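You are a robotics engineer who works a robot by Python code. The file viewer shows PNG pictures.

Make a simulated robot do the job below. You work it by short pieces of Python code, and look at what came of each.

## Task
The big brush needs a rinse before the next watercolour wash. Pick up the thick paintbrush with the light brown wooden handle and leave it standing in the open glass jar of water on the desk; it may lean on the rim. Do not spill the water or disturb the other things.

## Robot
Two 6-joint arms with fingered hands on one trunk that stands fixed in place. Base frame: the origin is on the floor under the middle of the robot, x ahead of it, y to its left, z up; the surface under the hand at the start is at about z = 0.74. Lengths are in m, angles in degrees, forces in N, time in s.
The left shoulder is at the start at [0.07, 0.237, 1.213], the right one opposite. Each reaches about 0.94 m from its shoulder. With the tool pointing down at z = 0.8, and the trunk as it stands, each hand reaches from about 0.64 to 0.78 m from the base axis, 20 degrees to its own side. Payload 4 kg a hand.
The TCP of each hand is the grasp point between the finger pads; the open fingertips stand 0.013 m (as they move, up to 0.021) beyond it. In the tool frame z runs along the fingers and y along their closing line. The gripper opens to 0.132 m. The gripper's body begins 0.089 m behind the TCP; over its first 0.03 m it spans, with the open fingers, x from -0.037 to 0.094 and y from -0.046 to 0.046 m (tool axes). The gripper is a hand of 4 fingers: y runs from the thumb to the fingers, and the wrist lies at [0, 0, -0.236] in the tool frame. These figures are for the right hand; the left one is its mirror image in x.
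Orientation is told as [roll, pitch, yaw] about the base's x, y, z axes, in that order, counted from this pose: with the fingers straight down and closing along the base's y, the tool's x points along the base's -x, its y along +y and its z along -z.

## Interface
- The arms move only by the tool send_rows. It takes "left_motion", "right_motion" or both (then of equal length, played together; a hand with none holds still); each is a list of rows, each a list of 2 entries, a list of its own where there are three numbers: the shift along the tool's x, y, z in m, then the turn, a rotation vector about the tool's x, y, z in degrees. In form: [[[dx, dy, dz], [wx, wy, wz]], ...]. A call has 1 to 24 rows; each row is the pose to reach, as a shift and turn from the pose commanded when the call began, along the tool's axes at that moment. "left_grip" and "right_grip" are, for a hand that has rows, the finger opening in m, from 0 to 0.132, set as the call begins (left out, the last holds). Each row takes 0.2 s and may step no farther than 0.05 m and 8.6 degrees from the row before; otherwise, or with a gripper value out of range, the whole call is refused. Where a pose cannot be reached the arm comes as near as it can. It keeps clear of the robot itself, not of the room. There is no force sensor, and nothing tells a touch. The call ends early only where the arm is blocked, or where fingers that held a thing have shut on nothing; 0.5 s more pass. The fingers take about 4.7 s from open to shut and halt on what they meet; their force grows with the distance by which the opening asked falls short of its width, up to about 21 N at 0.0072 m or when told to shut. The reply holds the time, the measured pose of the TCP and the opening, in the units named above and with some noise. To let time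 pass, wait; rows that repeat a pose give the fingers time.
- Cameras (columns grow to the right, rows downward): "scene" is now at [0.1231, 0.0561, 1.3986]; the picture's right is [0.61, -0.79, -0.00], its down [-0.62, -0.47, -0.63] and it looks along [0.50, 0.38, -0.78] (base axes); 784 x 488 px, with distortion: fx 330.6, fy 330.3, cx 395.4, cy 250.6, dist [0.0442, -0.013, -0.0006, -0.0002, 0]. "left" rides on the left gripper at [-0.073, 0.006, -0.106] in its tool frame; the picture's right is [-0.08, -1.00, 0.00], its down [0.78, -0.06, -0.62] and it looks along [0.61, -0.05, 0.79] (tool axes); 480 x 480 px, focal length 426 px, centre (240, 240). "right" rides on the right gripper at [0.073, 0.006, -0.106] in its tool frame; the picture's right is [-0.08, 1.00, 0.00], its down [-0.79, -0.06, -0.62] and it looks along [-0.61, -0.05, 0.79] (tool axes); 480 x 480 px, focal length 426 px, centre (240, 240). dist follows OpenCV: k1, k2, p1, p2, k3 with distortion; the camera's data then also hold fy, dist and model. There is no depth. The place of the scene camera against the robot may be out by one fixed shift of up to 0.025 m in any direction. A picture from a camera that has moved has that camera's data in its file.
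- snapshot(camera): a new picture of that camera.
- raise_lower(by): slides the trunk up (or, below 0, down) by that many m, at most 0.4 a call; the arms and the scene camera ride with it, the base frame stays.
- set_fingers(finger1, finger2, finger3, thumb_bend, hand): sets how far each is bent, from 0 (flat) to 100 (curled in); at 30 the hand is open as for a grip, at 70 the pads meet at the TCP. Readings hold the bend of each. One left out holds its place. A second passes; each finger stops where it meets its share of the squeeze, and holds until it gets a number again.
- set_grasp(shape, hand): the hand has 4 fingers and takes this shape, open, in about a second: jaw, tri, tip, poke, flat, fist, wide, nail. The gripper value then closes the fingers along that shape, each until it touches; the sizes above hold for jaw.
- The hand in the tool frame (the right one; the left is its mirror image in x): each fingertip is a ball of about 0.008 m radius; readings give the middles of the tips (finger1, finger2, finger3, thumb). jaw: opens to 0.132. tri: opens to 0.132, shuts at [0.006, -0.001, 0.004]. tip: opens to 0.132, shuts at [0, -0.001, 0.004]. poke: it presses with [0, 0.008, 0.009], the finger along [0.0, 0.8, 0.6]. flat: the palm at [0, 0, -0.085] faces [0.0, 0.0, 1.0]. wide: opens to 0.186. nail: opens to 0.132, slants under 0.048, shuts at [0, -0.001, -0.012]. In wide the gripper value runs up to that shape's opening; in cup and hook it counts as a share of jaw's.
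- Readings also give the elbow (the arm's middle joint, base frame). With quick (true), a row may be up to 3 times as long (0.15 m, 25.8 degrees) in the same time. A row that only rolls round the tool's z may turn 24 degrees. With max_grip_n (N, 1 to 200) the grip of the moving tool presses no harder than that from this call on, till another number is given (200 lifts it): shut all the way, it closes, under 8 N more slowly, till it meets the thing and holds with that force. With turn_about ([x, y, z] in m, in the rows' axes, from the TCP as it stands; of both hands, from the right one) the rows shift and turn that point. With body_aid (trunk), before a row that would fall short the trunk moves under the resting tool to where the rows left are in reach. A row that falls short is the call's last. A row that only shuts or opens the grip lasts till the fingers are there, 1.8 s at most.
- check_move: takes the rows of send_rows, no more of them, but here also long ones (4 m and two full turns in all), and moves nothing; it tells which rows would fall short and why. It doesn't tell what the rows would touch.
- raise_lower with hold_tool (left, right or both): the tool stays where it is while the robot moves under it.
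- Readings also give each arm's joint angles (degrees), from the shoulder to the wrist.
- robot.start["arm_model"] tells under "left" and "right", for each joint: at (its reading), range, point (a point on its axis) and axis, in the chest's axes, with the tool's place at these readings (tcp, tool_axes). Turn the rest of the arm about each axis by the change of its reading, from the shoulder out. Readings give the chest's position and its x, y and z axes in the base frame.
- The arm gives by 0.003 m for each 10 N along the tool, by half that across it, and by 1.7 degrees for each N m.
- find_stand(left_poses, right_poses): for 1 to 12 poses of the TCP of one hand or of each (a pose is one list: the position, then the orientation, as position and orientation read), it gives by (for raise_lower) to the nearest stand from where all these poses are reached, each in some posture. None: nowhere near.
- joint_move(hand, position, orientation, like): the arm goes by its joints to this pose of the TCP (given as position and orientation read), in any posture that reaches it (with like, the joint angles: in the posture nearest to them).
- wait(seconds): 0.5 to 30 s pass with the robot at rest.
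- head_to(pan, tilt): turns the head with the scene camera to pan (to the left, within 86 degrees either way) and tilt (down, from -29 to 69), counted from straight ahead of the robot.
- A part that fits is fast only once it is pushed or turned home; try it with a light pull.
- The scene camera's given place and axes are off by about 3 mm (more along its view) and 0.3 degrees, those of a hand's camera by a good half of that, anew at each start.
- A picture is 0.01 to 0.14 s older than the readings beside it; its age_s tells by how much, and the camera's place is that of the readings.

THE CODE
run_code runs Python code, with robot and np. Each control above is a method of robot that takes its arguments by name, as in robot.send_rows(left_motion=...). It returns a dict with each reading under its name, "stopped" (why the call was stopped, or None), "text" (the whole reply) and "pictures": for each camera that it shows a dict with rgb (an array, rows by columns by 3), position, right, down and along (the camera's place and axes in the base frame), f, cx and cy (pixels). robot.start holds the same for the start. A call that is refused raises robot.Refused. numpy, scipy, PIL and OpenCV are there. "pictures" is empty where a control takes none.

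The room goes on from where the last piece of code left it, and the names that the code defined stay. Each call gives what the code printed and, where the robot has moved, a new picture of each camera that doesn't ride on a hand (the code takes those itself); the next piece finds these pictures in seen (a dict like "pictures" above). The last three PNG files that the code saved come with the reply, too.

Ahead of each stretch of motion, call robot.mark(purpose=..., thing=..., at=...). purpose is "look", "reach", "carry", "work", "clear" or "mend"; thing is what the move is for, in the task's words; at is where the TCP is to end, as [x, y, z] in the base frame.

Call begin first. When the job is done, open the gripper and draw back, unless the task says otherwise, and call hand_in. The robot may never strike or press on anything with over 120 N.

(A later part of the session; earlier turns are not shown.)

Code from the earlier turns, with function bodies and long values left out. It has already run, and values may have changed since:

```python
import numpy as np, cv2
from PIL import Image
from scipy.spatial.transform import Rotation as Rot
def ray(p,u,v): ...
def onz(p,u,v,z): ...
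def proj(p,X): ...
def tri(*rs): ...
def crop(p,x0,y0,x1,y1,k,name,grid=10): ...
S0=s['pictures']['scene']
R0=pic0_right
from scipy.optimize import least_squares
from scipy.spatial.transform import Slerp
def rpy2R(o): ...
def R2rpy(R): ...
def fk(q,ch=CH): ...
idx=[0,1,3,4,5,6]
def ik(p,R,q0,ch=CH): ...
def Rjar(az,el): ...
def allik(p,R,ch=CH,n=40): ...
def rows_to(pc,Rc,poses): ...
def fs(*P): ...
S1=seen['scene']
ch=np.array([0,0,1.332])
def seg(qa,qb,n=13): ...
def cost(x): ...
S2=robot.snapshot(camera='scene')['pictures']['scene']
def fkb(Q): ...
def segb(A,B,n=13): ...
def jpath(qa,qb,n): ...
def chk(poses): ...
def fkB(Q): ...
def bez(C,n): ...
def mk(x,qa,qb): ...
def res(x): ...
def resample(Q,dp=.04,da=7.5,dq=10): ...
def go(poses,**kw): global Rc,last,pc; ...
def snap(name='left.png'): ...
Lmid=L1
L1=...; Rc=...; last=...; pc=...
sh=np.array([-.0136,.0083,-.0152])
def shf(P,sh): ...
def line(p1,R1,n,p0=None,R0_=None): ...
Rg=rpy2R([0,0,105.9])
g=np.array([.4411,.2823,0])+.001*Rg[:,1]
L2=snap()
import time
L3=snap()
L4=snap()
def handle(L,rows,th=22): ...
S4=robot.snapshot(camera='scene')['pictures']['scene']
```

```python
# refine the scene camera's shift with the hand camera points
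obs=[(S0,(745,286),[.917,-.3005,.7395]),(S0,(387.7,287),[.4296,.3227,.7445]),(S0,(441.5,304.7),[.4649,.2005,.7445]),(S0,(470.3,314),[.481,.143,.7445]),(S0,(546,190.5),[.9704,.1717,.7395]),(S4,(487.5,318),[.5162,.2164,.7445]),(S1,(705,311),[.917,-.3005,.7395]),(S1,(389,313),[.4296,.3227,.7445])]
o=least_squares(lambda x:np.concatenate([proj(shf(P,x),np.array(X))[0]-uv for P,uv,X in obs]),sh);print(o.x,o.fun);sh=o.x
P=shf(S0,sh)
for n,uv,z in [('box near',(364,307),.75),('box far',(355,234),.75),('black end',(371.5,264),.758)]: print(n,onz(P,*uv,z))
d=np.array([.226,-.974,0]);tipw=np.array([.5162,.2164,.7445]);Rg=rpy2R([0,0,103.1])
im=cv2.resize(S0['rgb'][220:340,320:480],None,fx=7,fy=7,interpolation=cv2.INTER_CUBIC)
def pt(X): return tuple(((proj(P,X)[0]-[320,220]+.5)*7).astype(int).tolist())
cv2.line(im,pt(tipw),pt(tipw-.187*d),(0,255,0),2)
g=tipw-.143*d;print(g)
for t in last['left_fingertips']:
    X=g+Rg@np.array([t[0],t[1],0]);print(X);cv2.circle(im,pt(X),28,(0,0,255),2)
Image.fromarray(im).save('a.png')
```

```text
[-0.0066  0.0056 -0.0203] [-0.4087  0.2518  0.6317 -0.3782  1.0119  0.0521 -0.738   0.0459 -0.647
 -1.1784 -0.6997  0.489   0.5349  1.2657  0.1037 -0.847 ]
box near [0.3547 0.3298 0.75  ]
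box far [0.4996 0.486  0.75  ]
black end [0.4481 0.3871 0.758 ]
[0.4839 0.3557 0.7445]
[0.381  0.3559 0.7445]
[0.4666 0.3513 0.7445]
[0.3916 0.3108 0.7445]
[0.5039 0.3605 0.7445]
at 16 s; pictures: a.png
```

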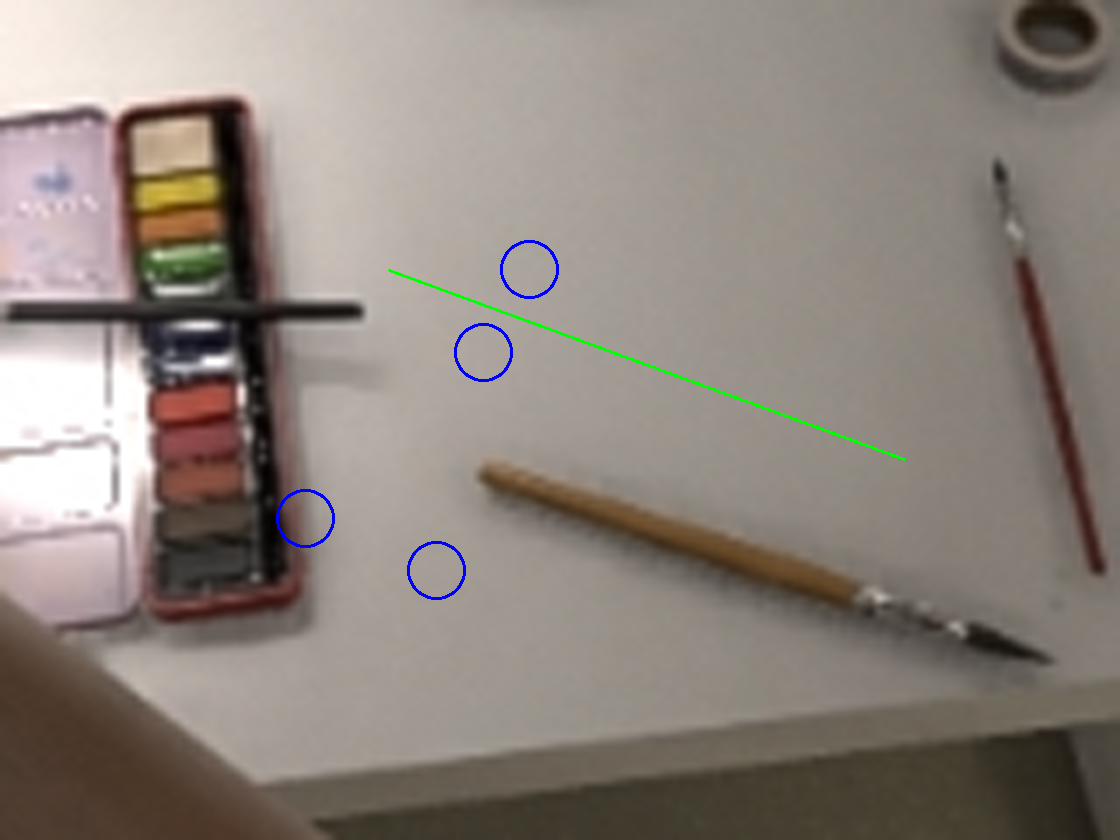

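```python
Rg=rpy2R([0,0,111]);g=tipw-.137*d+.0013*Rg[:,1];print(g)
robot.mark(purpose="reach",thing="thick paintbrush with the light brown wooden handle",at=[g[0],g[1],.736])
Cp=np.array([pc,pc+[0,0,.04],[g[0],g[1],.80],[g[0],g[1],.775]])
pts=bez(Cp,8)[1:];poses=[(p,R) for p,(_,R) in zip(pts,line(pts[-1],Rg,7))]
t=chk(poses);print(t)
if t.startswith('every'):
    go(poses);L5=snap()
    for v,a,b in handle(L5,range(10,420,25),30):
        A,B=onz(L5,a,v,.7435),onz(L5,b,v,.7435);print(v,a,b,(A+B)/2,round(np.linalg.norm(A-B),4))
```

```text
[0.484  0.3494 0.7445]
every row is in reach
left fingertips at the last pose, as now bent (base frame): [[0.382, 0.335, 0.785], [0.468, 0.343, 0.786], [0.399, 0.292, 0.785], [0.503, 0.357, 0.787]]
{'stopped': None, 'time_s': 18.3, 'left_position': [0.4849, 0.3486, 0.7746], 'left_orientation': [0.3, 0.0, 110.9], 'left_gripper_width': 0.0184, 'left_shape': 'nail', 'left_bend': [2.0, 70.0, 2.0, 53.0], 'left_fingertips': [[-0.0235, 0.1002, -0.0103], [0.0004, 0.0178, -0.0107], [0.0228, 0.1001, -0.0096], [-0.0002, -0.0206, -0.0115]], 'left_joint angles': [7.0, 17.1, 0.0, 90.6, 17.2, -97.8, -159.0], 'left_elbow': [0.1422, 0.3401, 0.9949], "left joints allow a turn about the tool's z of": [10.0, -330.0], 'chest position': [-0.0008, -0.0002, 1.3329]}
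err 0.0012 0.32
35 263.5 289.5 [0.4771 0.3934 0.7435] 0.0078
60 257.5 284.5 [0.479  0.3864 0.7435] 0.0083
85 251.5 277.5 [0.4807 0.3787 0.7435] 0.0083
110 244.5 271.5 [0.4825 0.3705 0.7435] 0.009
135 238.5 265.5 [0.4846 0.3618 0.7435] 0.0093
160 232.5 258.5 [0.4867 0.3522 0.7435] 0.0093
185 226.5 252.5 [0.4892 0.342  0.7435] 0.0097
210 220.5 245.5 [0.4917 0.3307 0.7435] 0.0097
235 214.5 239.5 [0.4946 0.3185 0.7435] 0.0102
260 208.5 233.5 [0.4978 0.3052 0.7435] 0.0107
285 203.5 226.5 [0.5013 0.2905 0.7435] 0.0103
310 199.5 218.5 [0.5052 0.2742 0.7435] 0.009
410 302.5 344.5 [0.6007 0.2232 0.7435] 0.0251
at 18 s; pictures: scene, left.png
```

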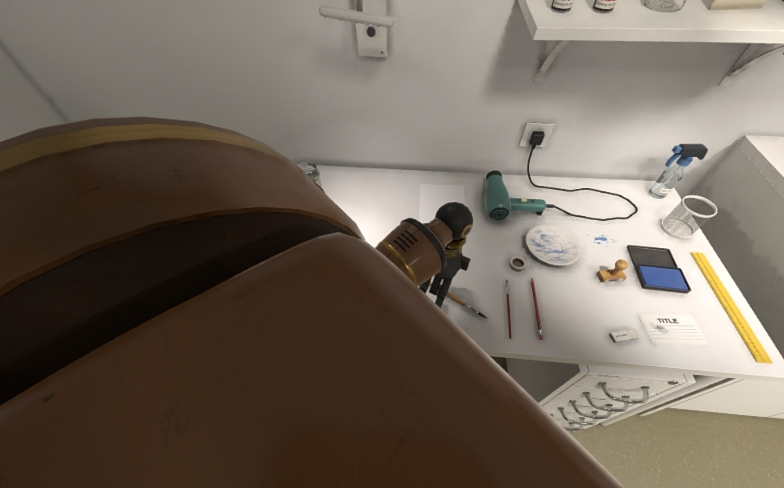

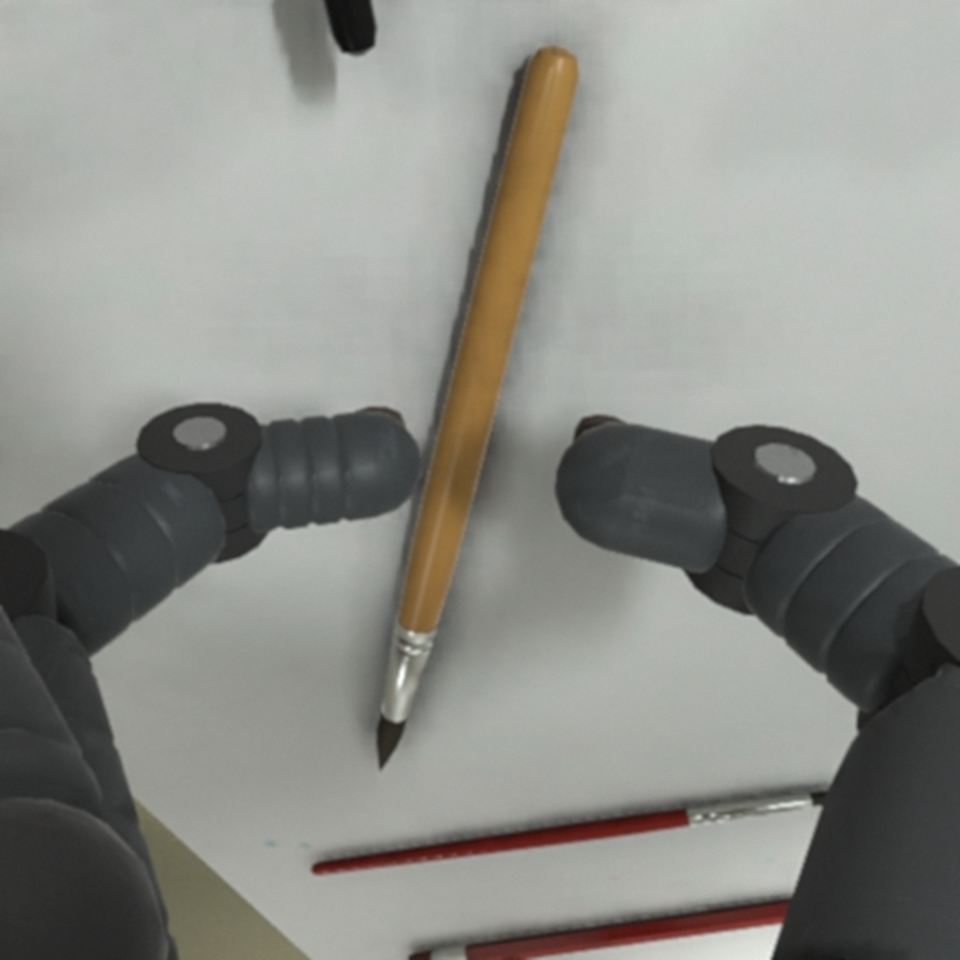

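```python
print('speck',tri(ray(L1,261,307.7),ray(L4,266.5,425.3),ray(L5,135,421.5)))
print('tip',tri(ray(L4,350.5,375.5),ray(L5,190,385)),'ferr',tri(ray(L4,367.5,339.5),ray(L5,196,360)))
pm=np.array(last['left_position']);Rm=rpy2R(last['left_orientation'])
for t in ([0.0004,.0178-.008,-.0107],[0,-.0206+.0105,-.0115]):
    print(proj(L5,pm+Rm@t))
for uv in ((210,232),(277.5,241)):
    X=onz(L5,*uv,pm[2]+.011);print('inner edge in tool',Rm.T@(X-pm))
for uv in ((245.5,160),(239.5,185)):
    X=onz(L5,*uv,.7435);print('brush in tool',Rm.T@(X-pm))
print('black end',onz(L5,177,22,.757),'butt',onz(L5,278,23,.7435))
```

```text
speck (array([0.5046, 0.1488, 0.7359]), [np.float64(0.0009997702411667182), np.float64(0.0005273905923276194), np.float64(0.000859612158232559)])
tip (array([0.5195, 0.2121, 0.7422]), [np.float64(0.0006264971971188199), np.float64(0.0006264971971188291)]) ferr (array([0.5132, 0.2371, 0.7432]), [np.float64(0.0011689415348674628), np.float64(0.0011689415348676041)])
[[200.7872 235.763 ]]
[[270.7184 240.5518]]
inner edge in tool [-0.0014  0.0072 -0.011 ]
inner edge in tool [ 0.0003 -0.0121 -0.0111]
brush in tool [-0.0027 -0.0032  0.0311]
brush in tool [ 0.0077 -0.0018  0.0311]
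black end [0.4497 0.3872 0.757 ] butt [0.476  0.3964 0.7435]
at 18 s; pictures: none, as the robot has not moved
```

```python
tgt=pc-.0005*Rg[:,1]
go([(np.array([tgt[0],tgt[1],z]),Rg) for z in (.765,.755,.746,.740,.736,.734)])
L6=snap()
```

```text
{'stopped': None, 'time_s': 20.0, 'left_position': [0.4855, 0.3488, 0.7373], 'left_orientation': [0.2, 0.0, 110.8], 'left_gripper_width': 0.0188, 'left_shape': 'nail', 'left_bend': [2.0, 70.0, 3.0, 53.0], 'left_fingertips': [[-0.0229, 0.1007, -0.0109], [0.0004, 0.0178, -0.0107], [0.0228, 0.1001, -0.0096], [0.0, -0.0184, -0.0124]], 'left_joint angles': [7.2, 15.5, 0.0, 84.0, 15.5, -91.7, -160.7], 'left_elbow': [0.1445, 0.3336, 0.9937], "left joints allow a turn about the tool's z of": [10.0, -330.0], 'chest position': [-0.001, -0.0009, 1.3326]}
err 0.0035 0.28
at 20 s; pictures: scene, left.png
```

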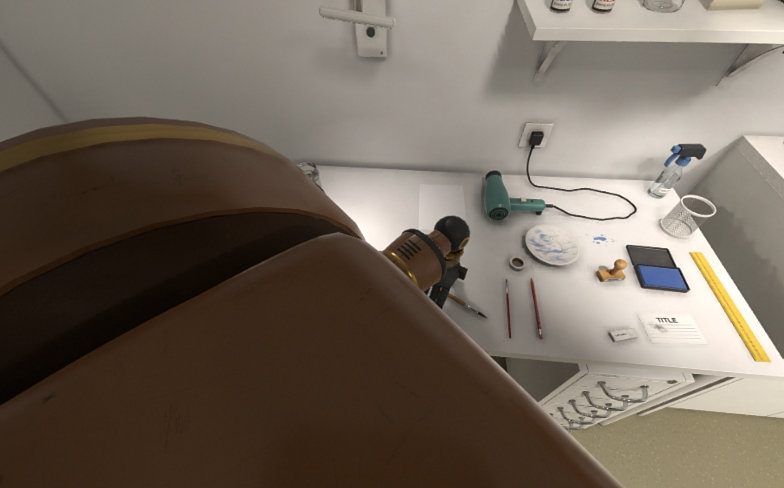

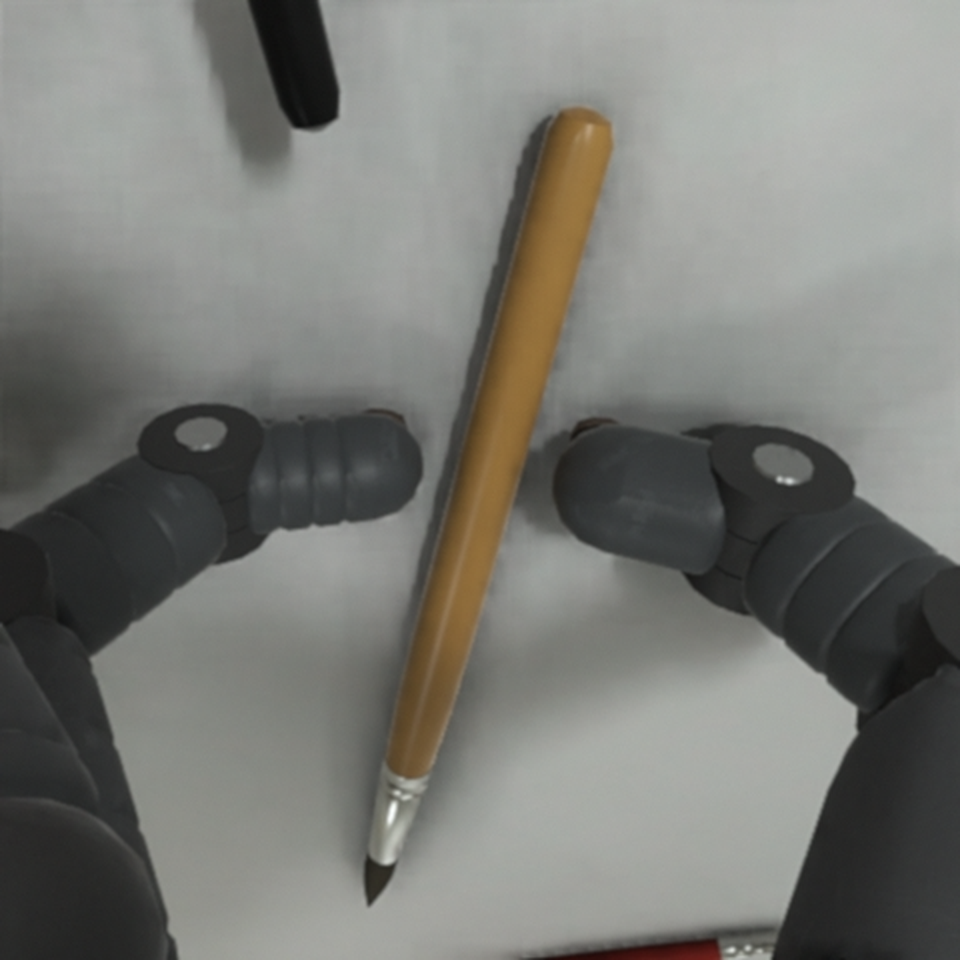

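```python
go([(np.array([pc[0],pc[1],.7355]),Rg)],left_grip=0.0,max_grip_n=5)
L7=snap()
```

```text
{'stopped': None, 'time_s': 20.8, 'left_position': [0.4857, 0.3501, 0.7365], 'left_orientation': [0.2, 0.1, 110.8], 'left_gripper_width': 0.0071, 'left_shape': 'nail', 'left_bend': [1.0, 73.0, 3.0, 58.0], 'left_fingertips': [[-0.0232, 0.1022, -0.0118], [-0.0002, 0.0104, -0.0114], [0.0228, 0.1001, -0.0096], [0.0006, -0.0134, -0.0122]], 'left_joint angles': [7.1, 15.5, 0.0, 84.4, 15.5, -91.8, -160.6], 'left_elbow': [0.145, 0.3318, 0.9932], "left joints allow a turn about the tool's z of": [10.0, -330.0], 'chest position': [0.0004, -0.0007, 1.3314]}
err 0.0017 0.3
at 21 s; pictures: scene, left.png
```

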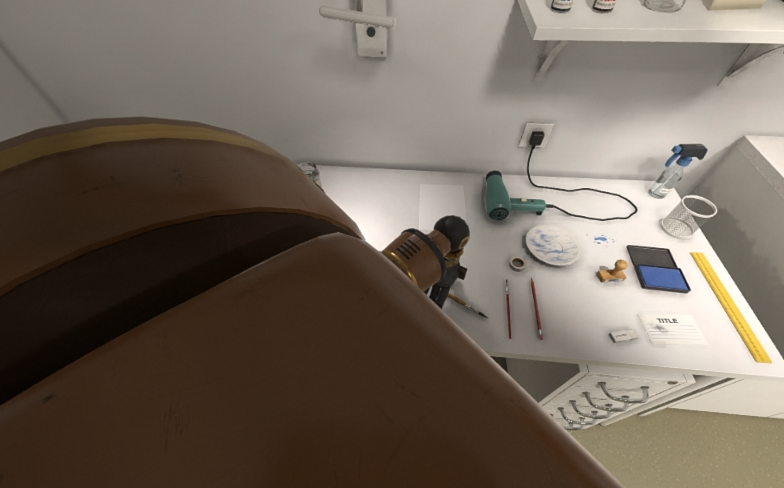

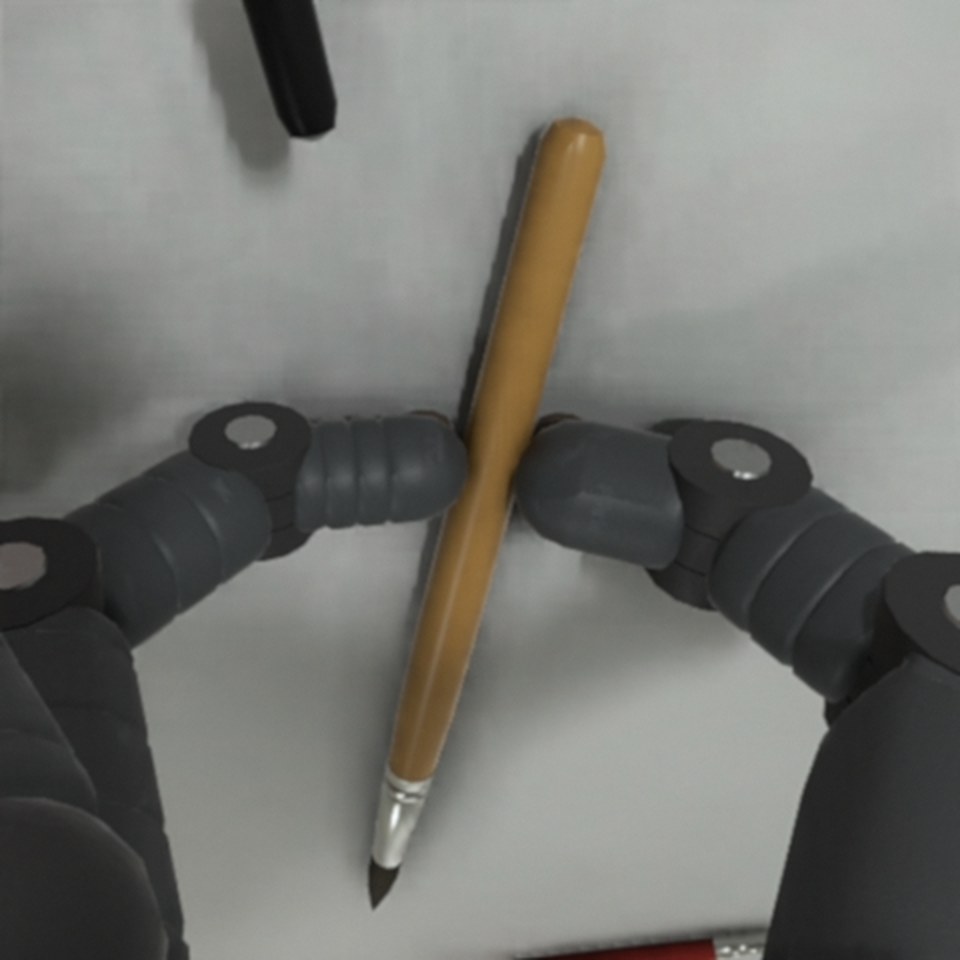

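```python
robot.mark(purpose="carry",thing="thick paintbrush with the light brown wooden handle",at=[pc[0],pc[1],.7835])
go([(pc+[0,0,.008*i],Rg) for i in range(1,7)])
L8=snap()
```

```text
{'stopped': None, 'time_s': 23.0, 'left_position': [0.4847, 0.3496, 0.7836], 'left_orientation': [0.3, -0.1, 110.8], 'left_gripper_width': 0.0038, 'left_shape': 'nail', 'left_bend': [22.0, 74.0, 13.0, 90.0], 'left_fingertips': [[-0.0228, 0.0823, 0.0008], [-0.0002, 0.008, -0.011], [0.023, 0.0913, -0.003], [0.0002, -0.0125, -0.0127]], 'left_joint angles': [7.0, 17.4, 0.0, 92.0, 17.6, -99.1, -158.5], 'left_elbow': [0.142, 0.3424, 0.9994], "left joints allow a turn about the tool's z of": [10.0, -330.0], 'chest position': [0.0012, -0.0002, 1.3339]}
err 0.0002 0.37
at 23 s; pictures: scene, left.png
```

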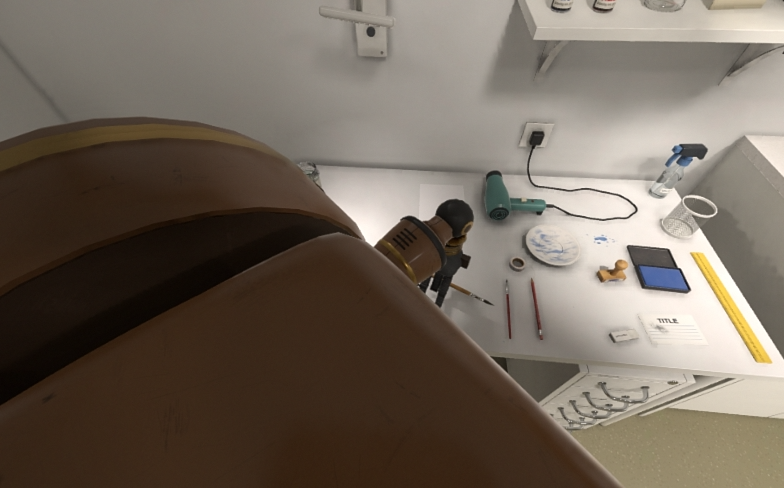

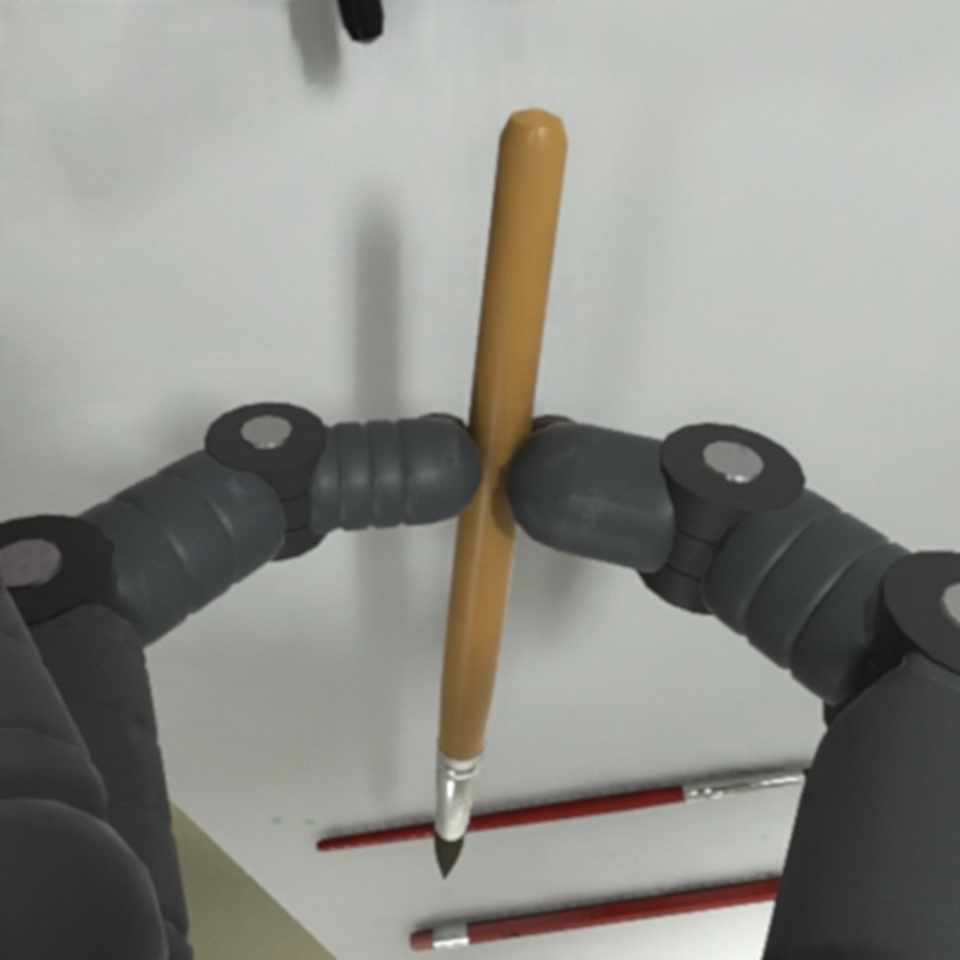

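```python
S5=seen['scene'];crop(S5,430,260,520,330,10,'a.png')
pm=np.array(last['left_position']);Rm=rpy2R(last['left_orientation'])
def intool(L,pm,Rm):
    T=dict(L);T['position']=Rm.T@(L['position']-pm)
    for k in('right','down','along'):T[k]=Rm.T@L[k]
    return T
T=intool(L8,pm,Rm)
def fitbrush(T,uvs,ss=(0.001,.1285,.1645,.1895)):
    def f(x):
        u=np.array([1,x[3],x[4]]);u/=np.linalg.norm(u)
        return (proj(T,np.array([x[:3]+u*s_ for s_ in ss]))-uvs).ravel()
    o=least_squares(f,[-.05,0,-.005,0,0]);x=o.x;u=np.array([1,x[3],x[4]]);u/=np.linalg.norm(u)
    return x[:3],u,x[:3]+u*ss[-1],o.fun
print([np.linalg.norm(onz(L5,*uv,.7425)-onz(L5,278,23,.7425)) for uv in((208,314),(196,360),(190,385))])
bt,ut,tt,fun=fitbrush(T,np.array([(267,58),(230,377),(225,418),(222,439.5)]));print(bt,ut,tt,fun)
X,e=tri(ray(L8,222,439.5),ray(shf(S5,sh),494,305));print(Rm.T@(X-pm),e)
for Sx,b_,r_ in((S0,(233.5,188.5),(217,156.8)),(S2,(337,367),(335,340.5))):
    P=shf(Sx,sh);b=onz(P,*b_,.738);o,d_=ray(P,*r_);t=(b-o)[:2]@d_[:2]/(d_[:2]@d_[:2]);print('jar',b,o+t*d_)
qn=np.array(last['left_joint angles'])
J=np.array([.424,.89,.846]);az=72;a_=np.array([np.cos(np.radians(az)),np.sin(np.radians(az)),0])
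for off in ([.05,-.08,0],[0,0,0]):
    for el in (5,12,25):
        for z in (1.02,.88):
            print(off,el,z,*[np.round(v,3) for v in ik(np.r_[J[:2],z]+off,Rjar(az,el),[-20,60,0,74,-30,-55,-140],ch)])
```

```text
[np.float64(0.12943371908853762), np.float64(0.16632533733103722), np.float64(0.18989559275667028)]
[-0.0497 -0.0011 -0.0126] [ 0.9974 -0.0015  0.0726] [ 0.1393 -0.0014  0.0012] [ 0.0576  0.002  -0.3366  0.2178 -0.0391 -0.6396  0.3182  0.4198]
[ 0.138  -0.0017  0.0002] [np.float64(0.0006836719841747964), np.float64(0.0006836719841748183)]
jar [0.4244 0.8902 0.738 ] [0.4232 0.8906 0.846 ]
jar [0.4247 0.8862 0.738 ] [0.4261 0.8857 0.847 ]
[0.05, -0.08, 0] 5 1.02 [  -7.654   54.953    0.      83.715  -33.615  -66.261 -169.927] 0.0
[0.05, -0.08, 0] 5 0.88 [   4.329   37.483    0.      56.244  -60.64   -51.778 -155.633] 0.0
[0.05, -0.08, 0] 12 1.02 [  -9.935   60.191    0.      86.915  -21.085  -67.261 -172.   ] 0.002
[0.05, -0.08, 0] 12 0.88 [   1.853   40.499    0.      62.415  -46.059  -51.815 -165.336] 0.0
[0.05, -0.08, 0] 25 1.02 [ -15.48    72.574    0.      90.163    3.364  -66.331 -172.   ] 0.007
[0.05, -0.08, 0] 25 0.88 [  -2.354   46.114    0.      69.127  -26.283  -51.487 -172.   ] 0.017
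[0, 0, 0] 5 1.02 [ -17.118   65.46     0.      75.865  -27.923  -58.672 -156.676] 0.0
[0, 0, 0] 5 0.88 [   4.066   43.613    0.      44.872  -63.582  -43.004 -144.15 ] 0.0
[0, 0, 0] 12 1.02 [ -21.769   72.142    0.      78.785  -14.179  -58.126 -158.143] 0.0
[0, 0, 0] 12 0.88 [   0.104   47.027    0.      52.203  -45.985  -42.027 -156.44 ] 0.0
[0, 0, 0] 25 1.02 [ -36.356   89.987    0.      79.858   12.864  -52.193 -153.147] 0.003
[0, 0, 0] 25 0.88 [  -4.503   53.206    0.      59.44   -19.163  -41.55  -172.   ] 0.007
at 23 s; pictures: a.png
```

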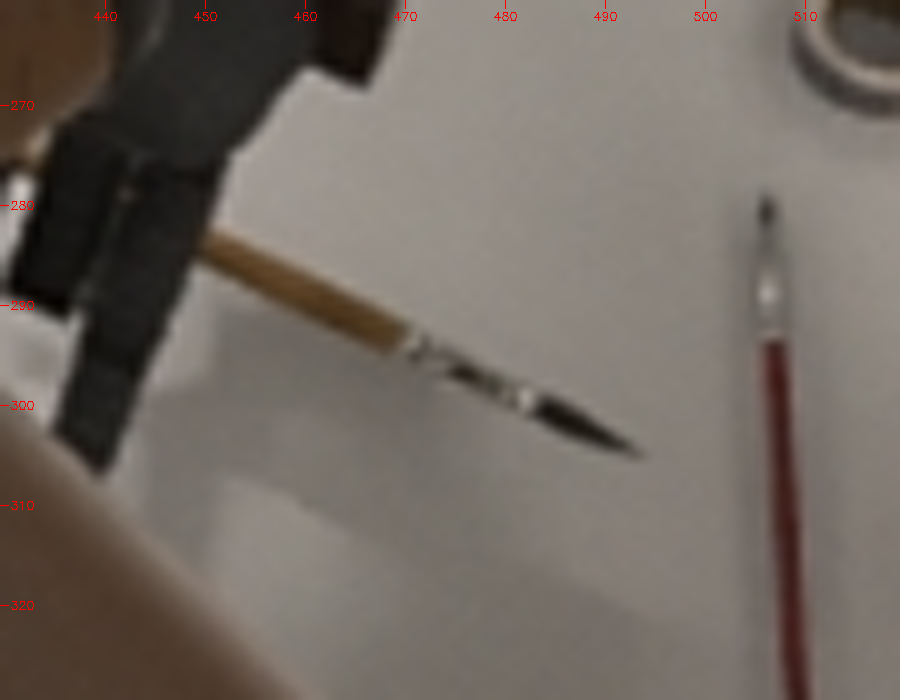

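```python
az=62;a_=np.array([np.cos(np.radians(az)),np.sin(np.radians(az)),0]);J=np.array([.424,.889,.846])
for p,el in (([.41,.80,1.02],4),([.424,.889,1.01],4),([.424,.889,.9],10),(np.r_[J[:2],.872]+.04*a_,28)):
    print(ik(np.array(p),Rjar(az,el),[-20,60,0,74,-30,-55,-140],ch))
pw=np.array([.425,.80,1.015]);Rw=Rjar(az,4)
qw,e=ik(pw,Rw,[-20,60,0,74,-30,-55,-140],ch);qa,_=ik(pc,Rc,qn,ch);print(qw,e)
pts=bez(np.array([pc,pc+[0.01,0.02,.09],pw+[.03,-.22,0],pw]),200)
sl=Slerp([0,1],Rot.from_matrix([Rc,Rw]))
u=np.linspace(0,1,21)[1:];u=.5*u+.5*(3*u**2-2*u**3)
poses=[(pts[int(round(t*199))],sl(t).as_matrix()) for t in u]
q=qa;pp,Rp=pc,Rc
for p,R in poses:
    q,e=ik(p,R,q,ch);print(q.round(0),round(e,4),p.round(3),(p+R@tt).round(3),round(np.linalg.norm(p-pp),3),np.degrees(Rot.from_matrix(R@Rp.T).magnitude()).round(1));pp,Rp=p,R
print(chk(poses))
```

```text
(array([ -50.3559,   88.0536,    0.    ,   95.716 ,  -21.0056,  -74.6758,
       -129.2029]), np.float64(5.792142520156208e-12))
(array([ -26.4078,   69.541 ,    0.    ,   75.5085,  -34.8993,  -50.9512,
       -143.1259]), np.float64(2.4052780748336716e-10))
(array([  -9.2154,   52.1574,    0.    ,   58.0162,  -50.4655,  -36.2843,
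       -147.109 ]), np.float64(5.092876876216897e-09))
(array([   3.399 ,   52.2986,    0.    ,   42.9431,  -27.7339,  -19.4649,
       -172.    ]), np.float64(0.01796214588778934))
[ -35.6662   73.9913    0.       93.3598  -29.0854  -68.0133 -144.0741] 2.7229509953790265e-09
[   7.   17.    0.   94.   14. -100. -160.] 0.0 [0.485 0.352 0.792] [0.534 0.221 0.785] 0.009 2.8
[   7.   16.    0.   95.   10. -102. -161.] 0.0 [0.486 0.356 0.802] [0.531 0.225 0.788] 0.011 3.4
[   7.   15.    0.   97.    5. -103. -164.] 0.0 [0.486 0.362 0.813] [0.528 0.231 0.792] 0.013 4.0
[   7.   14.    0.   99.    1. -105. -166.] 0.0 [0.486 0.371 0.827] [0.524 0.241 0.796] 0.016 4.5
[   7.   13.    0.  102.   -4. -106. -170.] 0.0 [0.485 0.383 0.842] [0.518 0.254 0.801] 0.02 4.9
[   6.   14.    0.  104.   -8. -106. -172.] 0.0036 [0.483 0.399 0.86 ] [0.512 0.273 0.808] 0.024 5.3
[   4.   17.    0.  108.   -9. -106. -172.] 0.0138 [0.481 0.42  0.878] [0.505 0.298 0.816] 0.028 5.6
[   2.   21.    0.  111.   -9. -105. -172.] 0.0221 [0.478 0.444 0.897] [0.498 0.327 0.823] 0.03 5.8
[  -1.   26.    0.  114.   -8. -103. -172.] 0.0276 [0.474 0.47  0.915] [0.49  0.36  0.831] 0.032 6.0
[  -4.   33.    0.  116.   -7. -100. -172.] 0.0285 [0.47  0.501 0.934] [0.481 0.399 0.839] 0.037 6.0
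[  -7.   39.    0.  118.   -8.  -97. -172.] 0.0262 [0.465 0.532 0.95 ] [0.473 0.439 0.846] 0.035 6.0
[ -10.   44.    0.  118.  -10.  -94. -172.] 0.0204 [0.46  0.565 0.965] [0.465 0.482 0.853] 0.037 6.0
[ -13.   49.    0.  116.  -12.  -91. -172.] 0.0119 [0.454 0.6   0.979] [0.457 0.527 0.86 ] 0.038 5.8
[ -15.   53.    0.  113.  -15.  -88. -172.] 0.0015 [0.449 0.636 0.99 ] [0.449 0.574 0.865] 0.038 5.6
[ -20.   60.    0.  111.  -15.  -84. -167.] 0.0 [0.444 0.67  0.999] [0.443 0.619 0.87 ] 0.036 5.3
[ -25.   66.    0.  108.  -16.  -80. -160.] 0.0 [0.439 0.702 1.006] [0.437 0.661 0.873] 0.033 4.9
[ -30.   71.    0.  105.  -18.  -77. -154.] 0.0 [0.435 0.731 1.01 ] [0.432 0.7   0.875] 0.03 4.5
[ -34.   74.    0.  101.  -21.  -74. -149.] 0.0 [0.431 0.757 1.013] [0.428 0.735 0.876] 0.027 4.0
[ -35.   75.    0.   97.  -25.  -71. -146.] 0.0 [0.428 0.78  1.015] [0.425 0.766 0.876] 0.023 3.4
[ -36.   74.    0.   93.  -29.  -68. -144.] 0.0 [0.425 0.8   1.015] [0.422 0.792 0.876] 0.02 2.8
left hand would fall short: row 7, 8, 9, 10, 11, 12, 13, 14, 15, 16 (row 7: joint 6 at its end (1 is at the shoulder); short by 0.025 m and 6.0 degrees; another posture of the arm reaches the last pose; with body_aid the robot looks for a place from which the rows are in reach)
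left fingertips at the last pose, as now bent (base frame): [[0.354, 0.841, 1.038], [0.413, 0.794, 1.016], [0.343, 0.839, 0.992], [0.43, 0.783, 1.016]]
at 23 s; pictures: scene
```

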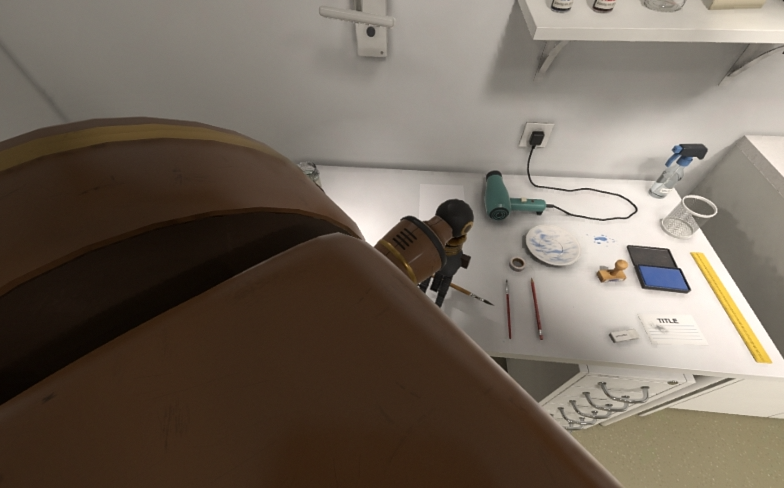

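```python
pw=np.array([.43,.815,1.015]);Rw=Rjar(62,4)
qw,e=ik(pw,Rw,[-20,60,0,74,-30,-55,-140],ch);print(qw,e)
def res(x):
    Q=bez(mk(x,qa,qw),25);P,R=fkB(Q);tip=P+R.apply(tt);zmin=np.minimum(.774+.012*np.arange(25),.86)
    return np.r_[np.diff(P,axis=0).ravel(),0.2*(R[1:]*R[:-1].inv()).as_rotvec().ravel(),0.2*np.radians(np.diff(Q,axis=0)).ravel(),
      2*np.maximum(0,zmin-tip[:,2]),.02*np.maximum(0,-165-Q[:,6]),.02*np.maximum(0,-108-Q[:,5])]
o=least_squares(res,np.array([(qa+(qw-qa)*t)[idx] for t in (1/3,2/3)]).ravel());Cc=mk(o.x,qa,qw)
Qd=bez(Cc,401);u=np.linspace(0,1,21)[1:];u=.5*u+.5*(3*u**2-2*u**3)
QB=Qd[(u*400).round().astype(int)];poses=[fk(q,ch)[:2] for q in QB]
pp,Rp=pc,Rc;ok=True
for q,(p,R) in zip(QB,poses):
    dp,da=np.linalg.norm(p-pp),np.degrees(Rot.from_matrix(R@Rp.T).magnitude())
    print(q.round(0),p.round(3),(p+R@tt).round(3),round(dp,3),da.round(1));pp,Rp=p,R
    ok&=dp<.049 and da<8.5 and (p+R@tt)[2]>.772 and p[2]<1.06 and p[0]<.62
t=chk(poses);print(t,ok)
if ok and t.startswith('every'):
    robot.mark(purpose="carry",thing="thick paintbrush to the open glass jar of water",at=[.435,.905,.88])
    go(poses);L9=snap();r9=last
```

```text
[ -32.9137   72.4546    0.       90.2255  -30.022   -64.6554 -145.362 ] 3.7259382480244954e-11
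[   7.   19.    0.   94.   17.  -99. -158.] [0.489 0.365 0.798] [0.54  0.235 0.794] 0.021 2.7
[   6.   22.    0.   97.   17.  -99. -158.] [0.493 0.384 0.817] [0.543 0.255 0.808] 0.027 3.6
[   6.   24.    0.  100.   16.  -99. -158.] [0.496 0.405 0.835] [0.545 0.275 0.821] 0.027 3.8
[   5.   27.    0.  102.   16.  -98. -157.] [0.497 0.428 0.854] [0.546 0.299 0.833] 0.03 4.5
[   3.   30.    0.  105.   14.  -97. -157.] [0.498 0.453 0.872] [0.546 0.325 0.843] 0.03 4.8
[   2.   34.    0.  107.   13.  -96. -157.] [0.496 0.479 0.889] [0.544 0.353 0.851] 0.031 5.3
[   0.   37.    0.  108.   11.  -94. -157.] [0.494 0.506 0.905] [0.541 0.384 0.857] 0.032 5.6
[  -2.   41.    0.  109.    8.  -92. -157.] [0.491 0.534 0.919] [0.536 0.417 0.86 ] 0.032 5.9
[  -4.   44.    0.  110.    5.  -89. -157.] [0.486 0.564 0.932] [0.531 0.452 0.861] 0.033 6.2
[  -7.   48.    0.  110.    2.  -87. -156.] [0.482 0.593 0.944] [0.524 0.489 0.862] 0.032 6.4
[ -10.   51.    0.  109.   -1.  -84. -156.] [0.476 0.622 0.954] [0.516 0.527 0.861] 0.032 6.5
[ -13.   54.    0.  108.   -5.  -81. -155.] [0.471 0.651 0.964] [0.506 0.566 0.86 ] 0.031 6.6
[ -16.   57.    0.  106.   -9.  -78. -154.] [0.465 0.679 0.973] [0.496 0.604 0.86 ] 0.029 6.5
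[ -19.   60.    0.  104.  -12.  -75. -153.] [0.459 0.705 0.981] [0.485 0.641 0.86 ] 0.028 6.3
[ -21.   63.    0.  101.  -16.  -73. -152.] [0.454 0.729 0.988] [0.474 0.677 0.861] 0.026 6.1
[ -24.   65.    0.   99.  -19.  -71. -151.] [0.448 0.751 0.995] [0.463 0.709 0.863] 0.023 5.5
[ -27.   68.    0.   96.  -23.  -69. -149.] [0.443 0.771 1.001] [0.452 0.74  0.865] 0.022 5.3
[ -29.   70.    0.   94.  -26.  -67. -148.] [0.438 0.788 1.006] [0.443 0.766 0.869] 0.018 4.4
[ -31.   71.    0.   92.  -28.  -66. -147.] [0.433 0.804 1.011] [0.434 0.789 0.873] 0.017 4.1
[ -33.   72.    0.   90.  -30.  -65. -145.] [0.43  0.815 1.015] [0.427 0.807 0.876] 0.012 2.9
every row is in reach
left fingertips at the last pose, as now bent (base frame): [[0.359, 0.856, 1.038], [0.418, 0.809, 1.016], [0.347, 0.854, 0.992], [0.434, 0.798, 1.016]] True
{'stopped': None, 'time_s': 27.7, 'left_position': [0.4264, 0.8157, 1.0154], 'left_orientation': [-0.1, -85.9, 62.4], 'left_gripper_width': 0.0033, 'left_shape': 'nail', 'left_bend': [22.0, 74.0, 13.0, 89.0], 'left_fingertips': [[-0.0228, 0.0823, 0.0008], [-0.0002, 0.008, -0.011], [0.023, 0.0913, -0.003], [0.0002, -0.0125, -0.0127]], 'left_joint angles': [-34.5, 73.9, 0.0, 90.7, -29.0, -65.4, -143.9], 'left_elbow': [0.0375, 0.582, 1.2324], "left joints allow a turn about the tool's z of": [20.0, -310.0], 'chest position': [0.001, -0.0003, 1.3339]}
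err 0.0037 0.32
at 28 s; pictures: scene, left.png
```

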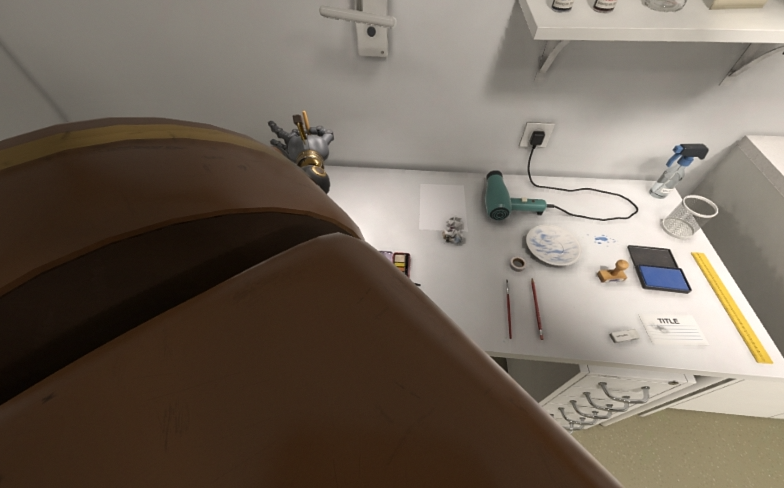

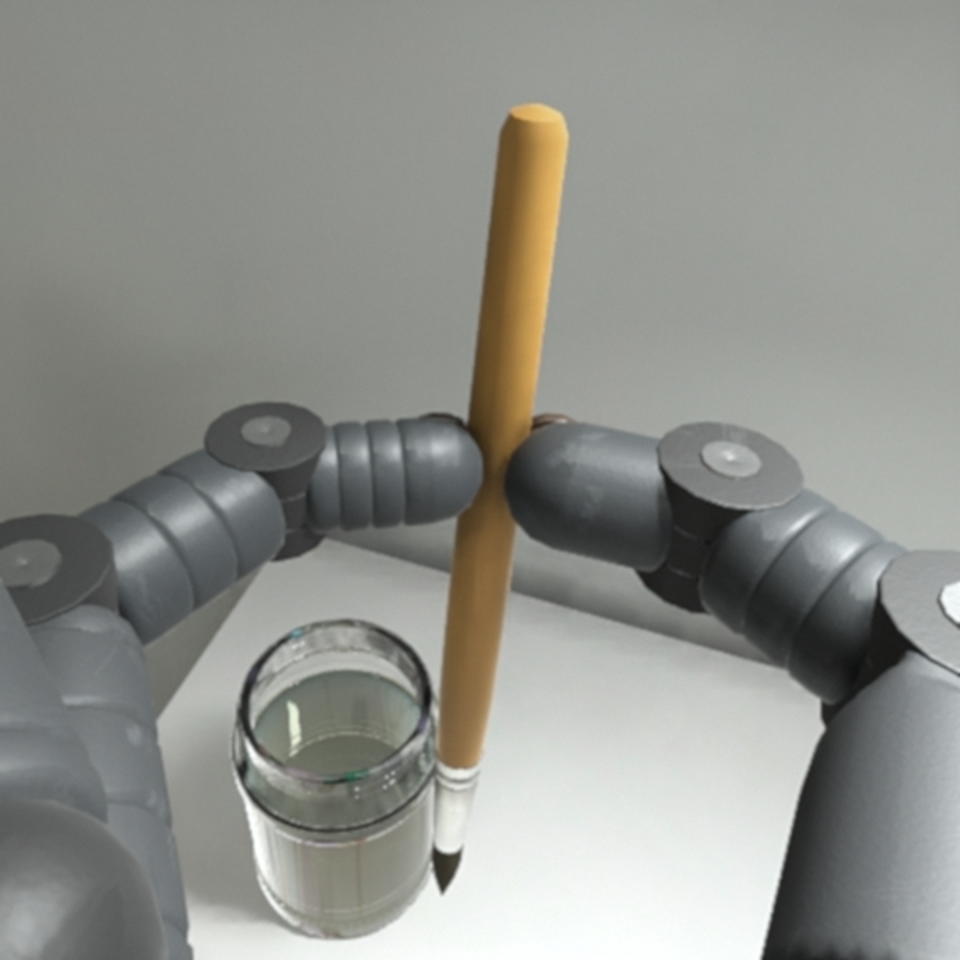

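```python
L9=robot.snapshot(camera='left')['pictures']['left']
crop(L9,100,295,260,480,6,'a.png')
print(tri(ray(L9,168,350.5),ray(shf(S0,sh),217,156.8)),tri(ray(L9,168,350.5),ray(shf(S2,sh),335,340.5)))
rim=[(119,353),(124,334),(140,317),(170,309.5),(195,316),(211,333),(216.5,352),(210,372),(190,387),(165,392),(140,386),(125,372)]
def circ(P):
    o=least_squares(lambda x:np.linalg.norm(P[:,:2]-x[:2],axis=1)-x[2],[.42,.89,.03]);return o.x,np.abs(o.fun).max()
for z in (.84,.846,.852): print(z,circ(np.array([onz(L9,*uv,z) for uv in rim])))
print('base',circ(np.array([onz(L9,*uv,.741) for uv in [(130,443),(140,459),(155,467.5),(170,469),(190,464),(205,452),(215,435)]])))
bt,ut,tt,fun=fitbrush(T,np.array([(267.5,56),(229,381),(223.5,424),(221,447.5)]),(.001,.1294,.1663,.1899));print(bt,ut,tt,fun)
```

```text
(array([0.423 , 0.8858, 0.8487]), [np.float64(0.001523172811447989), np.float64(0.0015231728114480675)]) (array([0.4252, 0.8855, 0.8476]), [np.float64(0.0007338668912384523), np.float64(0.0007338668912386176)])
0.84 (array([0.4271, 0.8927, 0.0332]), np.float64(0.0013209333910881096))
0.846 (array([0.4259, 0.8889, 0.0324]), np.float64(0.001289998277312368))
0.852 (array([0.4247, 0.8851, 0.0316]), np.float64(0.0012590630910915418))
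base (array([0.4248, 0.8861, 0.0369]), np.float64(0.00024924451257708063))
[-0.0488 -0.0015 -0.0076] [0.9995 0.0035 0.0307] [ 0.141  -0.0009 -0.0017] [ 0.0139  0.0048 -0.1407 -0.1728  0.1716  0.4207 -0.0448 -0.2527]
at 28 s; pictures: a.png
```

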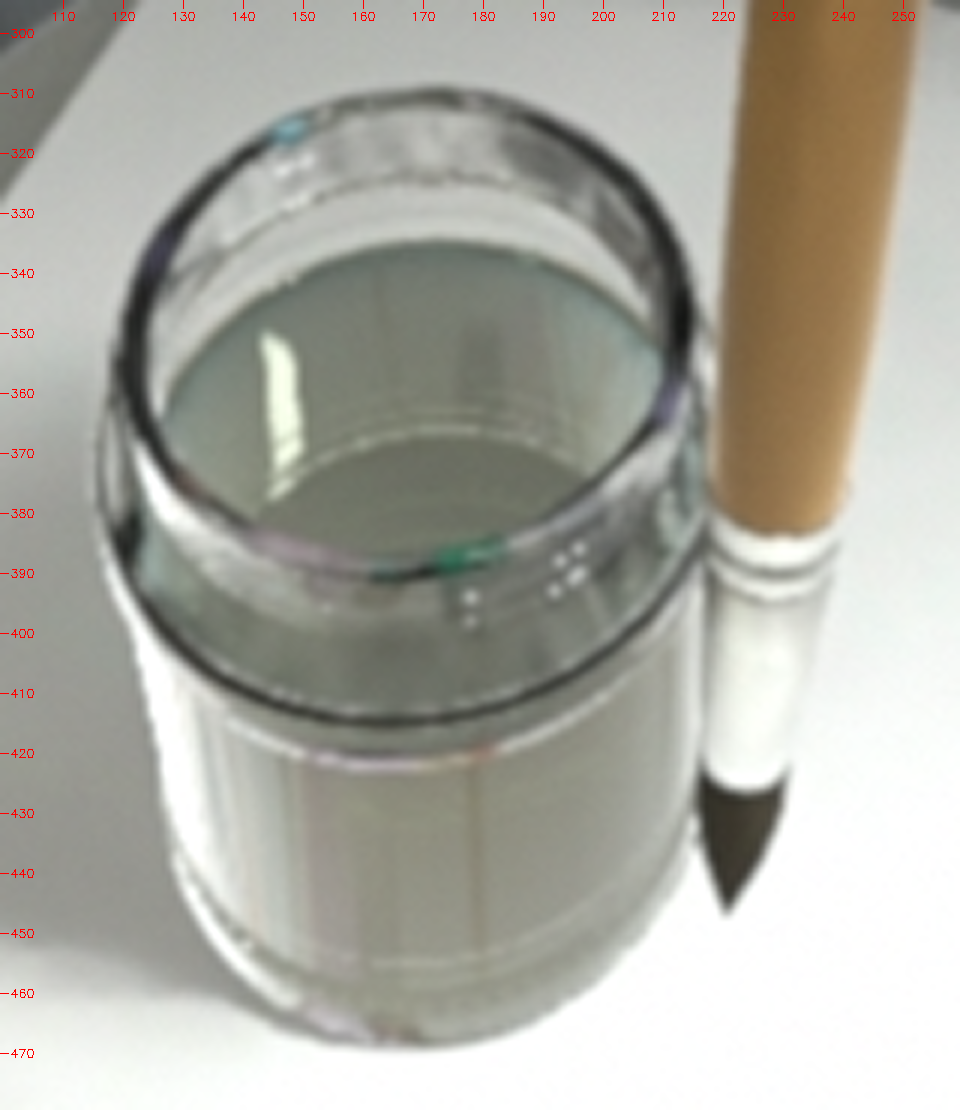

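```python
pc=np.array(last['left_position']);Rc=rpy2R(last['left_orientation'])
J=np.array([.425,.8865,.849]);tt=np.array([.140,-.001,-.003]);ut=np.array([.9994,.003,.035])
def Rj(az,el,roll): return Rjar(az,el)@Rot.from_euler('z',roll,degrees=True).as_matrix()
def inpose(R,ztip,rad):
    up=-(R@ut);h=up[:2]/max(np.linalg.norm(up[:2]),1e-6)
    c=np.r_[J[:2]+rad*h,J[2]];tip=c-up*(J[2]-ztip)/up[2]
    return tip-R@tt,R
Rin=Rj(65,5,0);Rend=Rj(70,21,-8)
def ins(t): return inpose(Slerp([0,1],Rot.from_matrix([Rin,Rend]))(t).as_matrix(),.862+(.749-.862)*t,.020*t**1.5)
q=qw
for t in np.linspace(0,1,6):
    p,R=ins(t);q,e=ik(p,R,q,ch);print(q.round(0),round(e,4),p,(p+R@tt)-np.r_[J[:2],0])
pin=ins(0)[0]
pts=bez(np.array([pc,np.r_[pin[:2],pc[2]],pin]),7)[1:]
poses=[(p,R) for p,(_,R) in zip(pts,line(pin,Rin,6))]
t=chk(poses+[ins(t) for t in np.linspace(0,1,11)[1:]]);print(t)
if t.startswith('every'):
    go(poses);L10=snap()
    im=cv2.resize(L10['rgb'],None,fx=2,fy=2,interpolation=cv2.INTER_CUBIC)
    for a in np.linspace(0,2*np.pi,24): cv2.circle(im,tuple(((proj(L10,J+.032*np.array([np.cos(a),np.sin(a),0]))[0]+.5)*2).astype(int).tolist()),2,(255,0,0),-1)
    Image.fromarray(im).save('left.png')
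```

```text
[ -18.   64.    0.   71.  -35.  -48. -151.] 0.0 [0.4308 0.9013 1.0012] [0.0003 0.0006 0.862 ]
[ -13.   61.    0.   66.  -34.  -44. -153.] 0.0 [0.4297 0.9101 0.9775] [0.0001 0.0007 0.8394]
[  -9.   58.    0.   62.  -33.  -41. -155.] 0.0 [0.4283 0.9175 0.9532] [-0.     -0.0005  0.8168]
[  -5.   56.    0.   57.  -32.  -37. -158.] 0.0 [0.4269 0.9227 0.9284] [-0.0001 -0.0037  0.7942]
[  -1.   53.    0.   51.  -31.  -34. -160.] 0.0 [0.4256 0.9255 0.9031] [ 0.0002 -0.0092  0.7716]
[   4.   51.    0.   46.  -29.  -32. -162.] 0.0 [0.4246 0.9255 0.8772] [ 0.0009 -0.0173  0.749 ]
every row is in reach
left fingertips at the last pose, as now bent (base frame): [[0.351, 0.959, 0.887], [0.418, 0.918, 0.88], [0.342, 0.941, 0.845], [0.436, 0.91, 0.883]]
{'stopped': None, 'time_s': 30.1, 'left_position': [0.4361, 0.9003, 1.001], 'left_orientation': [1.2, -85.3, 63.4], 'left_gripper_width': 0.0033, 'left_shape': 'nail', 'left_bend': [22.0, 74.0, 13.0, 89.0], 'left_fingertips': [[-0.0228, 0.0823, 0.0008], [-0.0002, 0.008, -0.011], [0.023, 0.0913, -0.003], [0.0002, -0.0125, -0.0127]], 'left_joint angles': [-16.4, 63.6, 0.0, 70.2, -36.4, -47.7, -151.2], 'left_elbow': [0.0521, 0.5593, 1.1712], "left joints allow a turn about the tool's z of": [20.0, -320.0], 'chest position': [0.0005, -0.0002, 1.3321]}
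err 0.0054 0.51
at 30 s; pictures: scene, left.png
```

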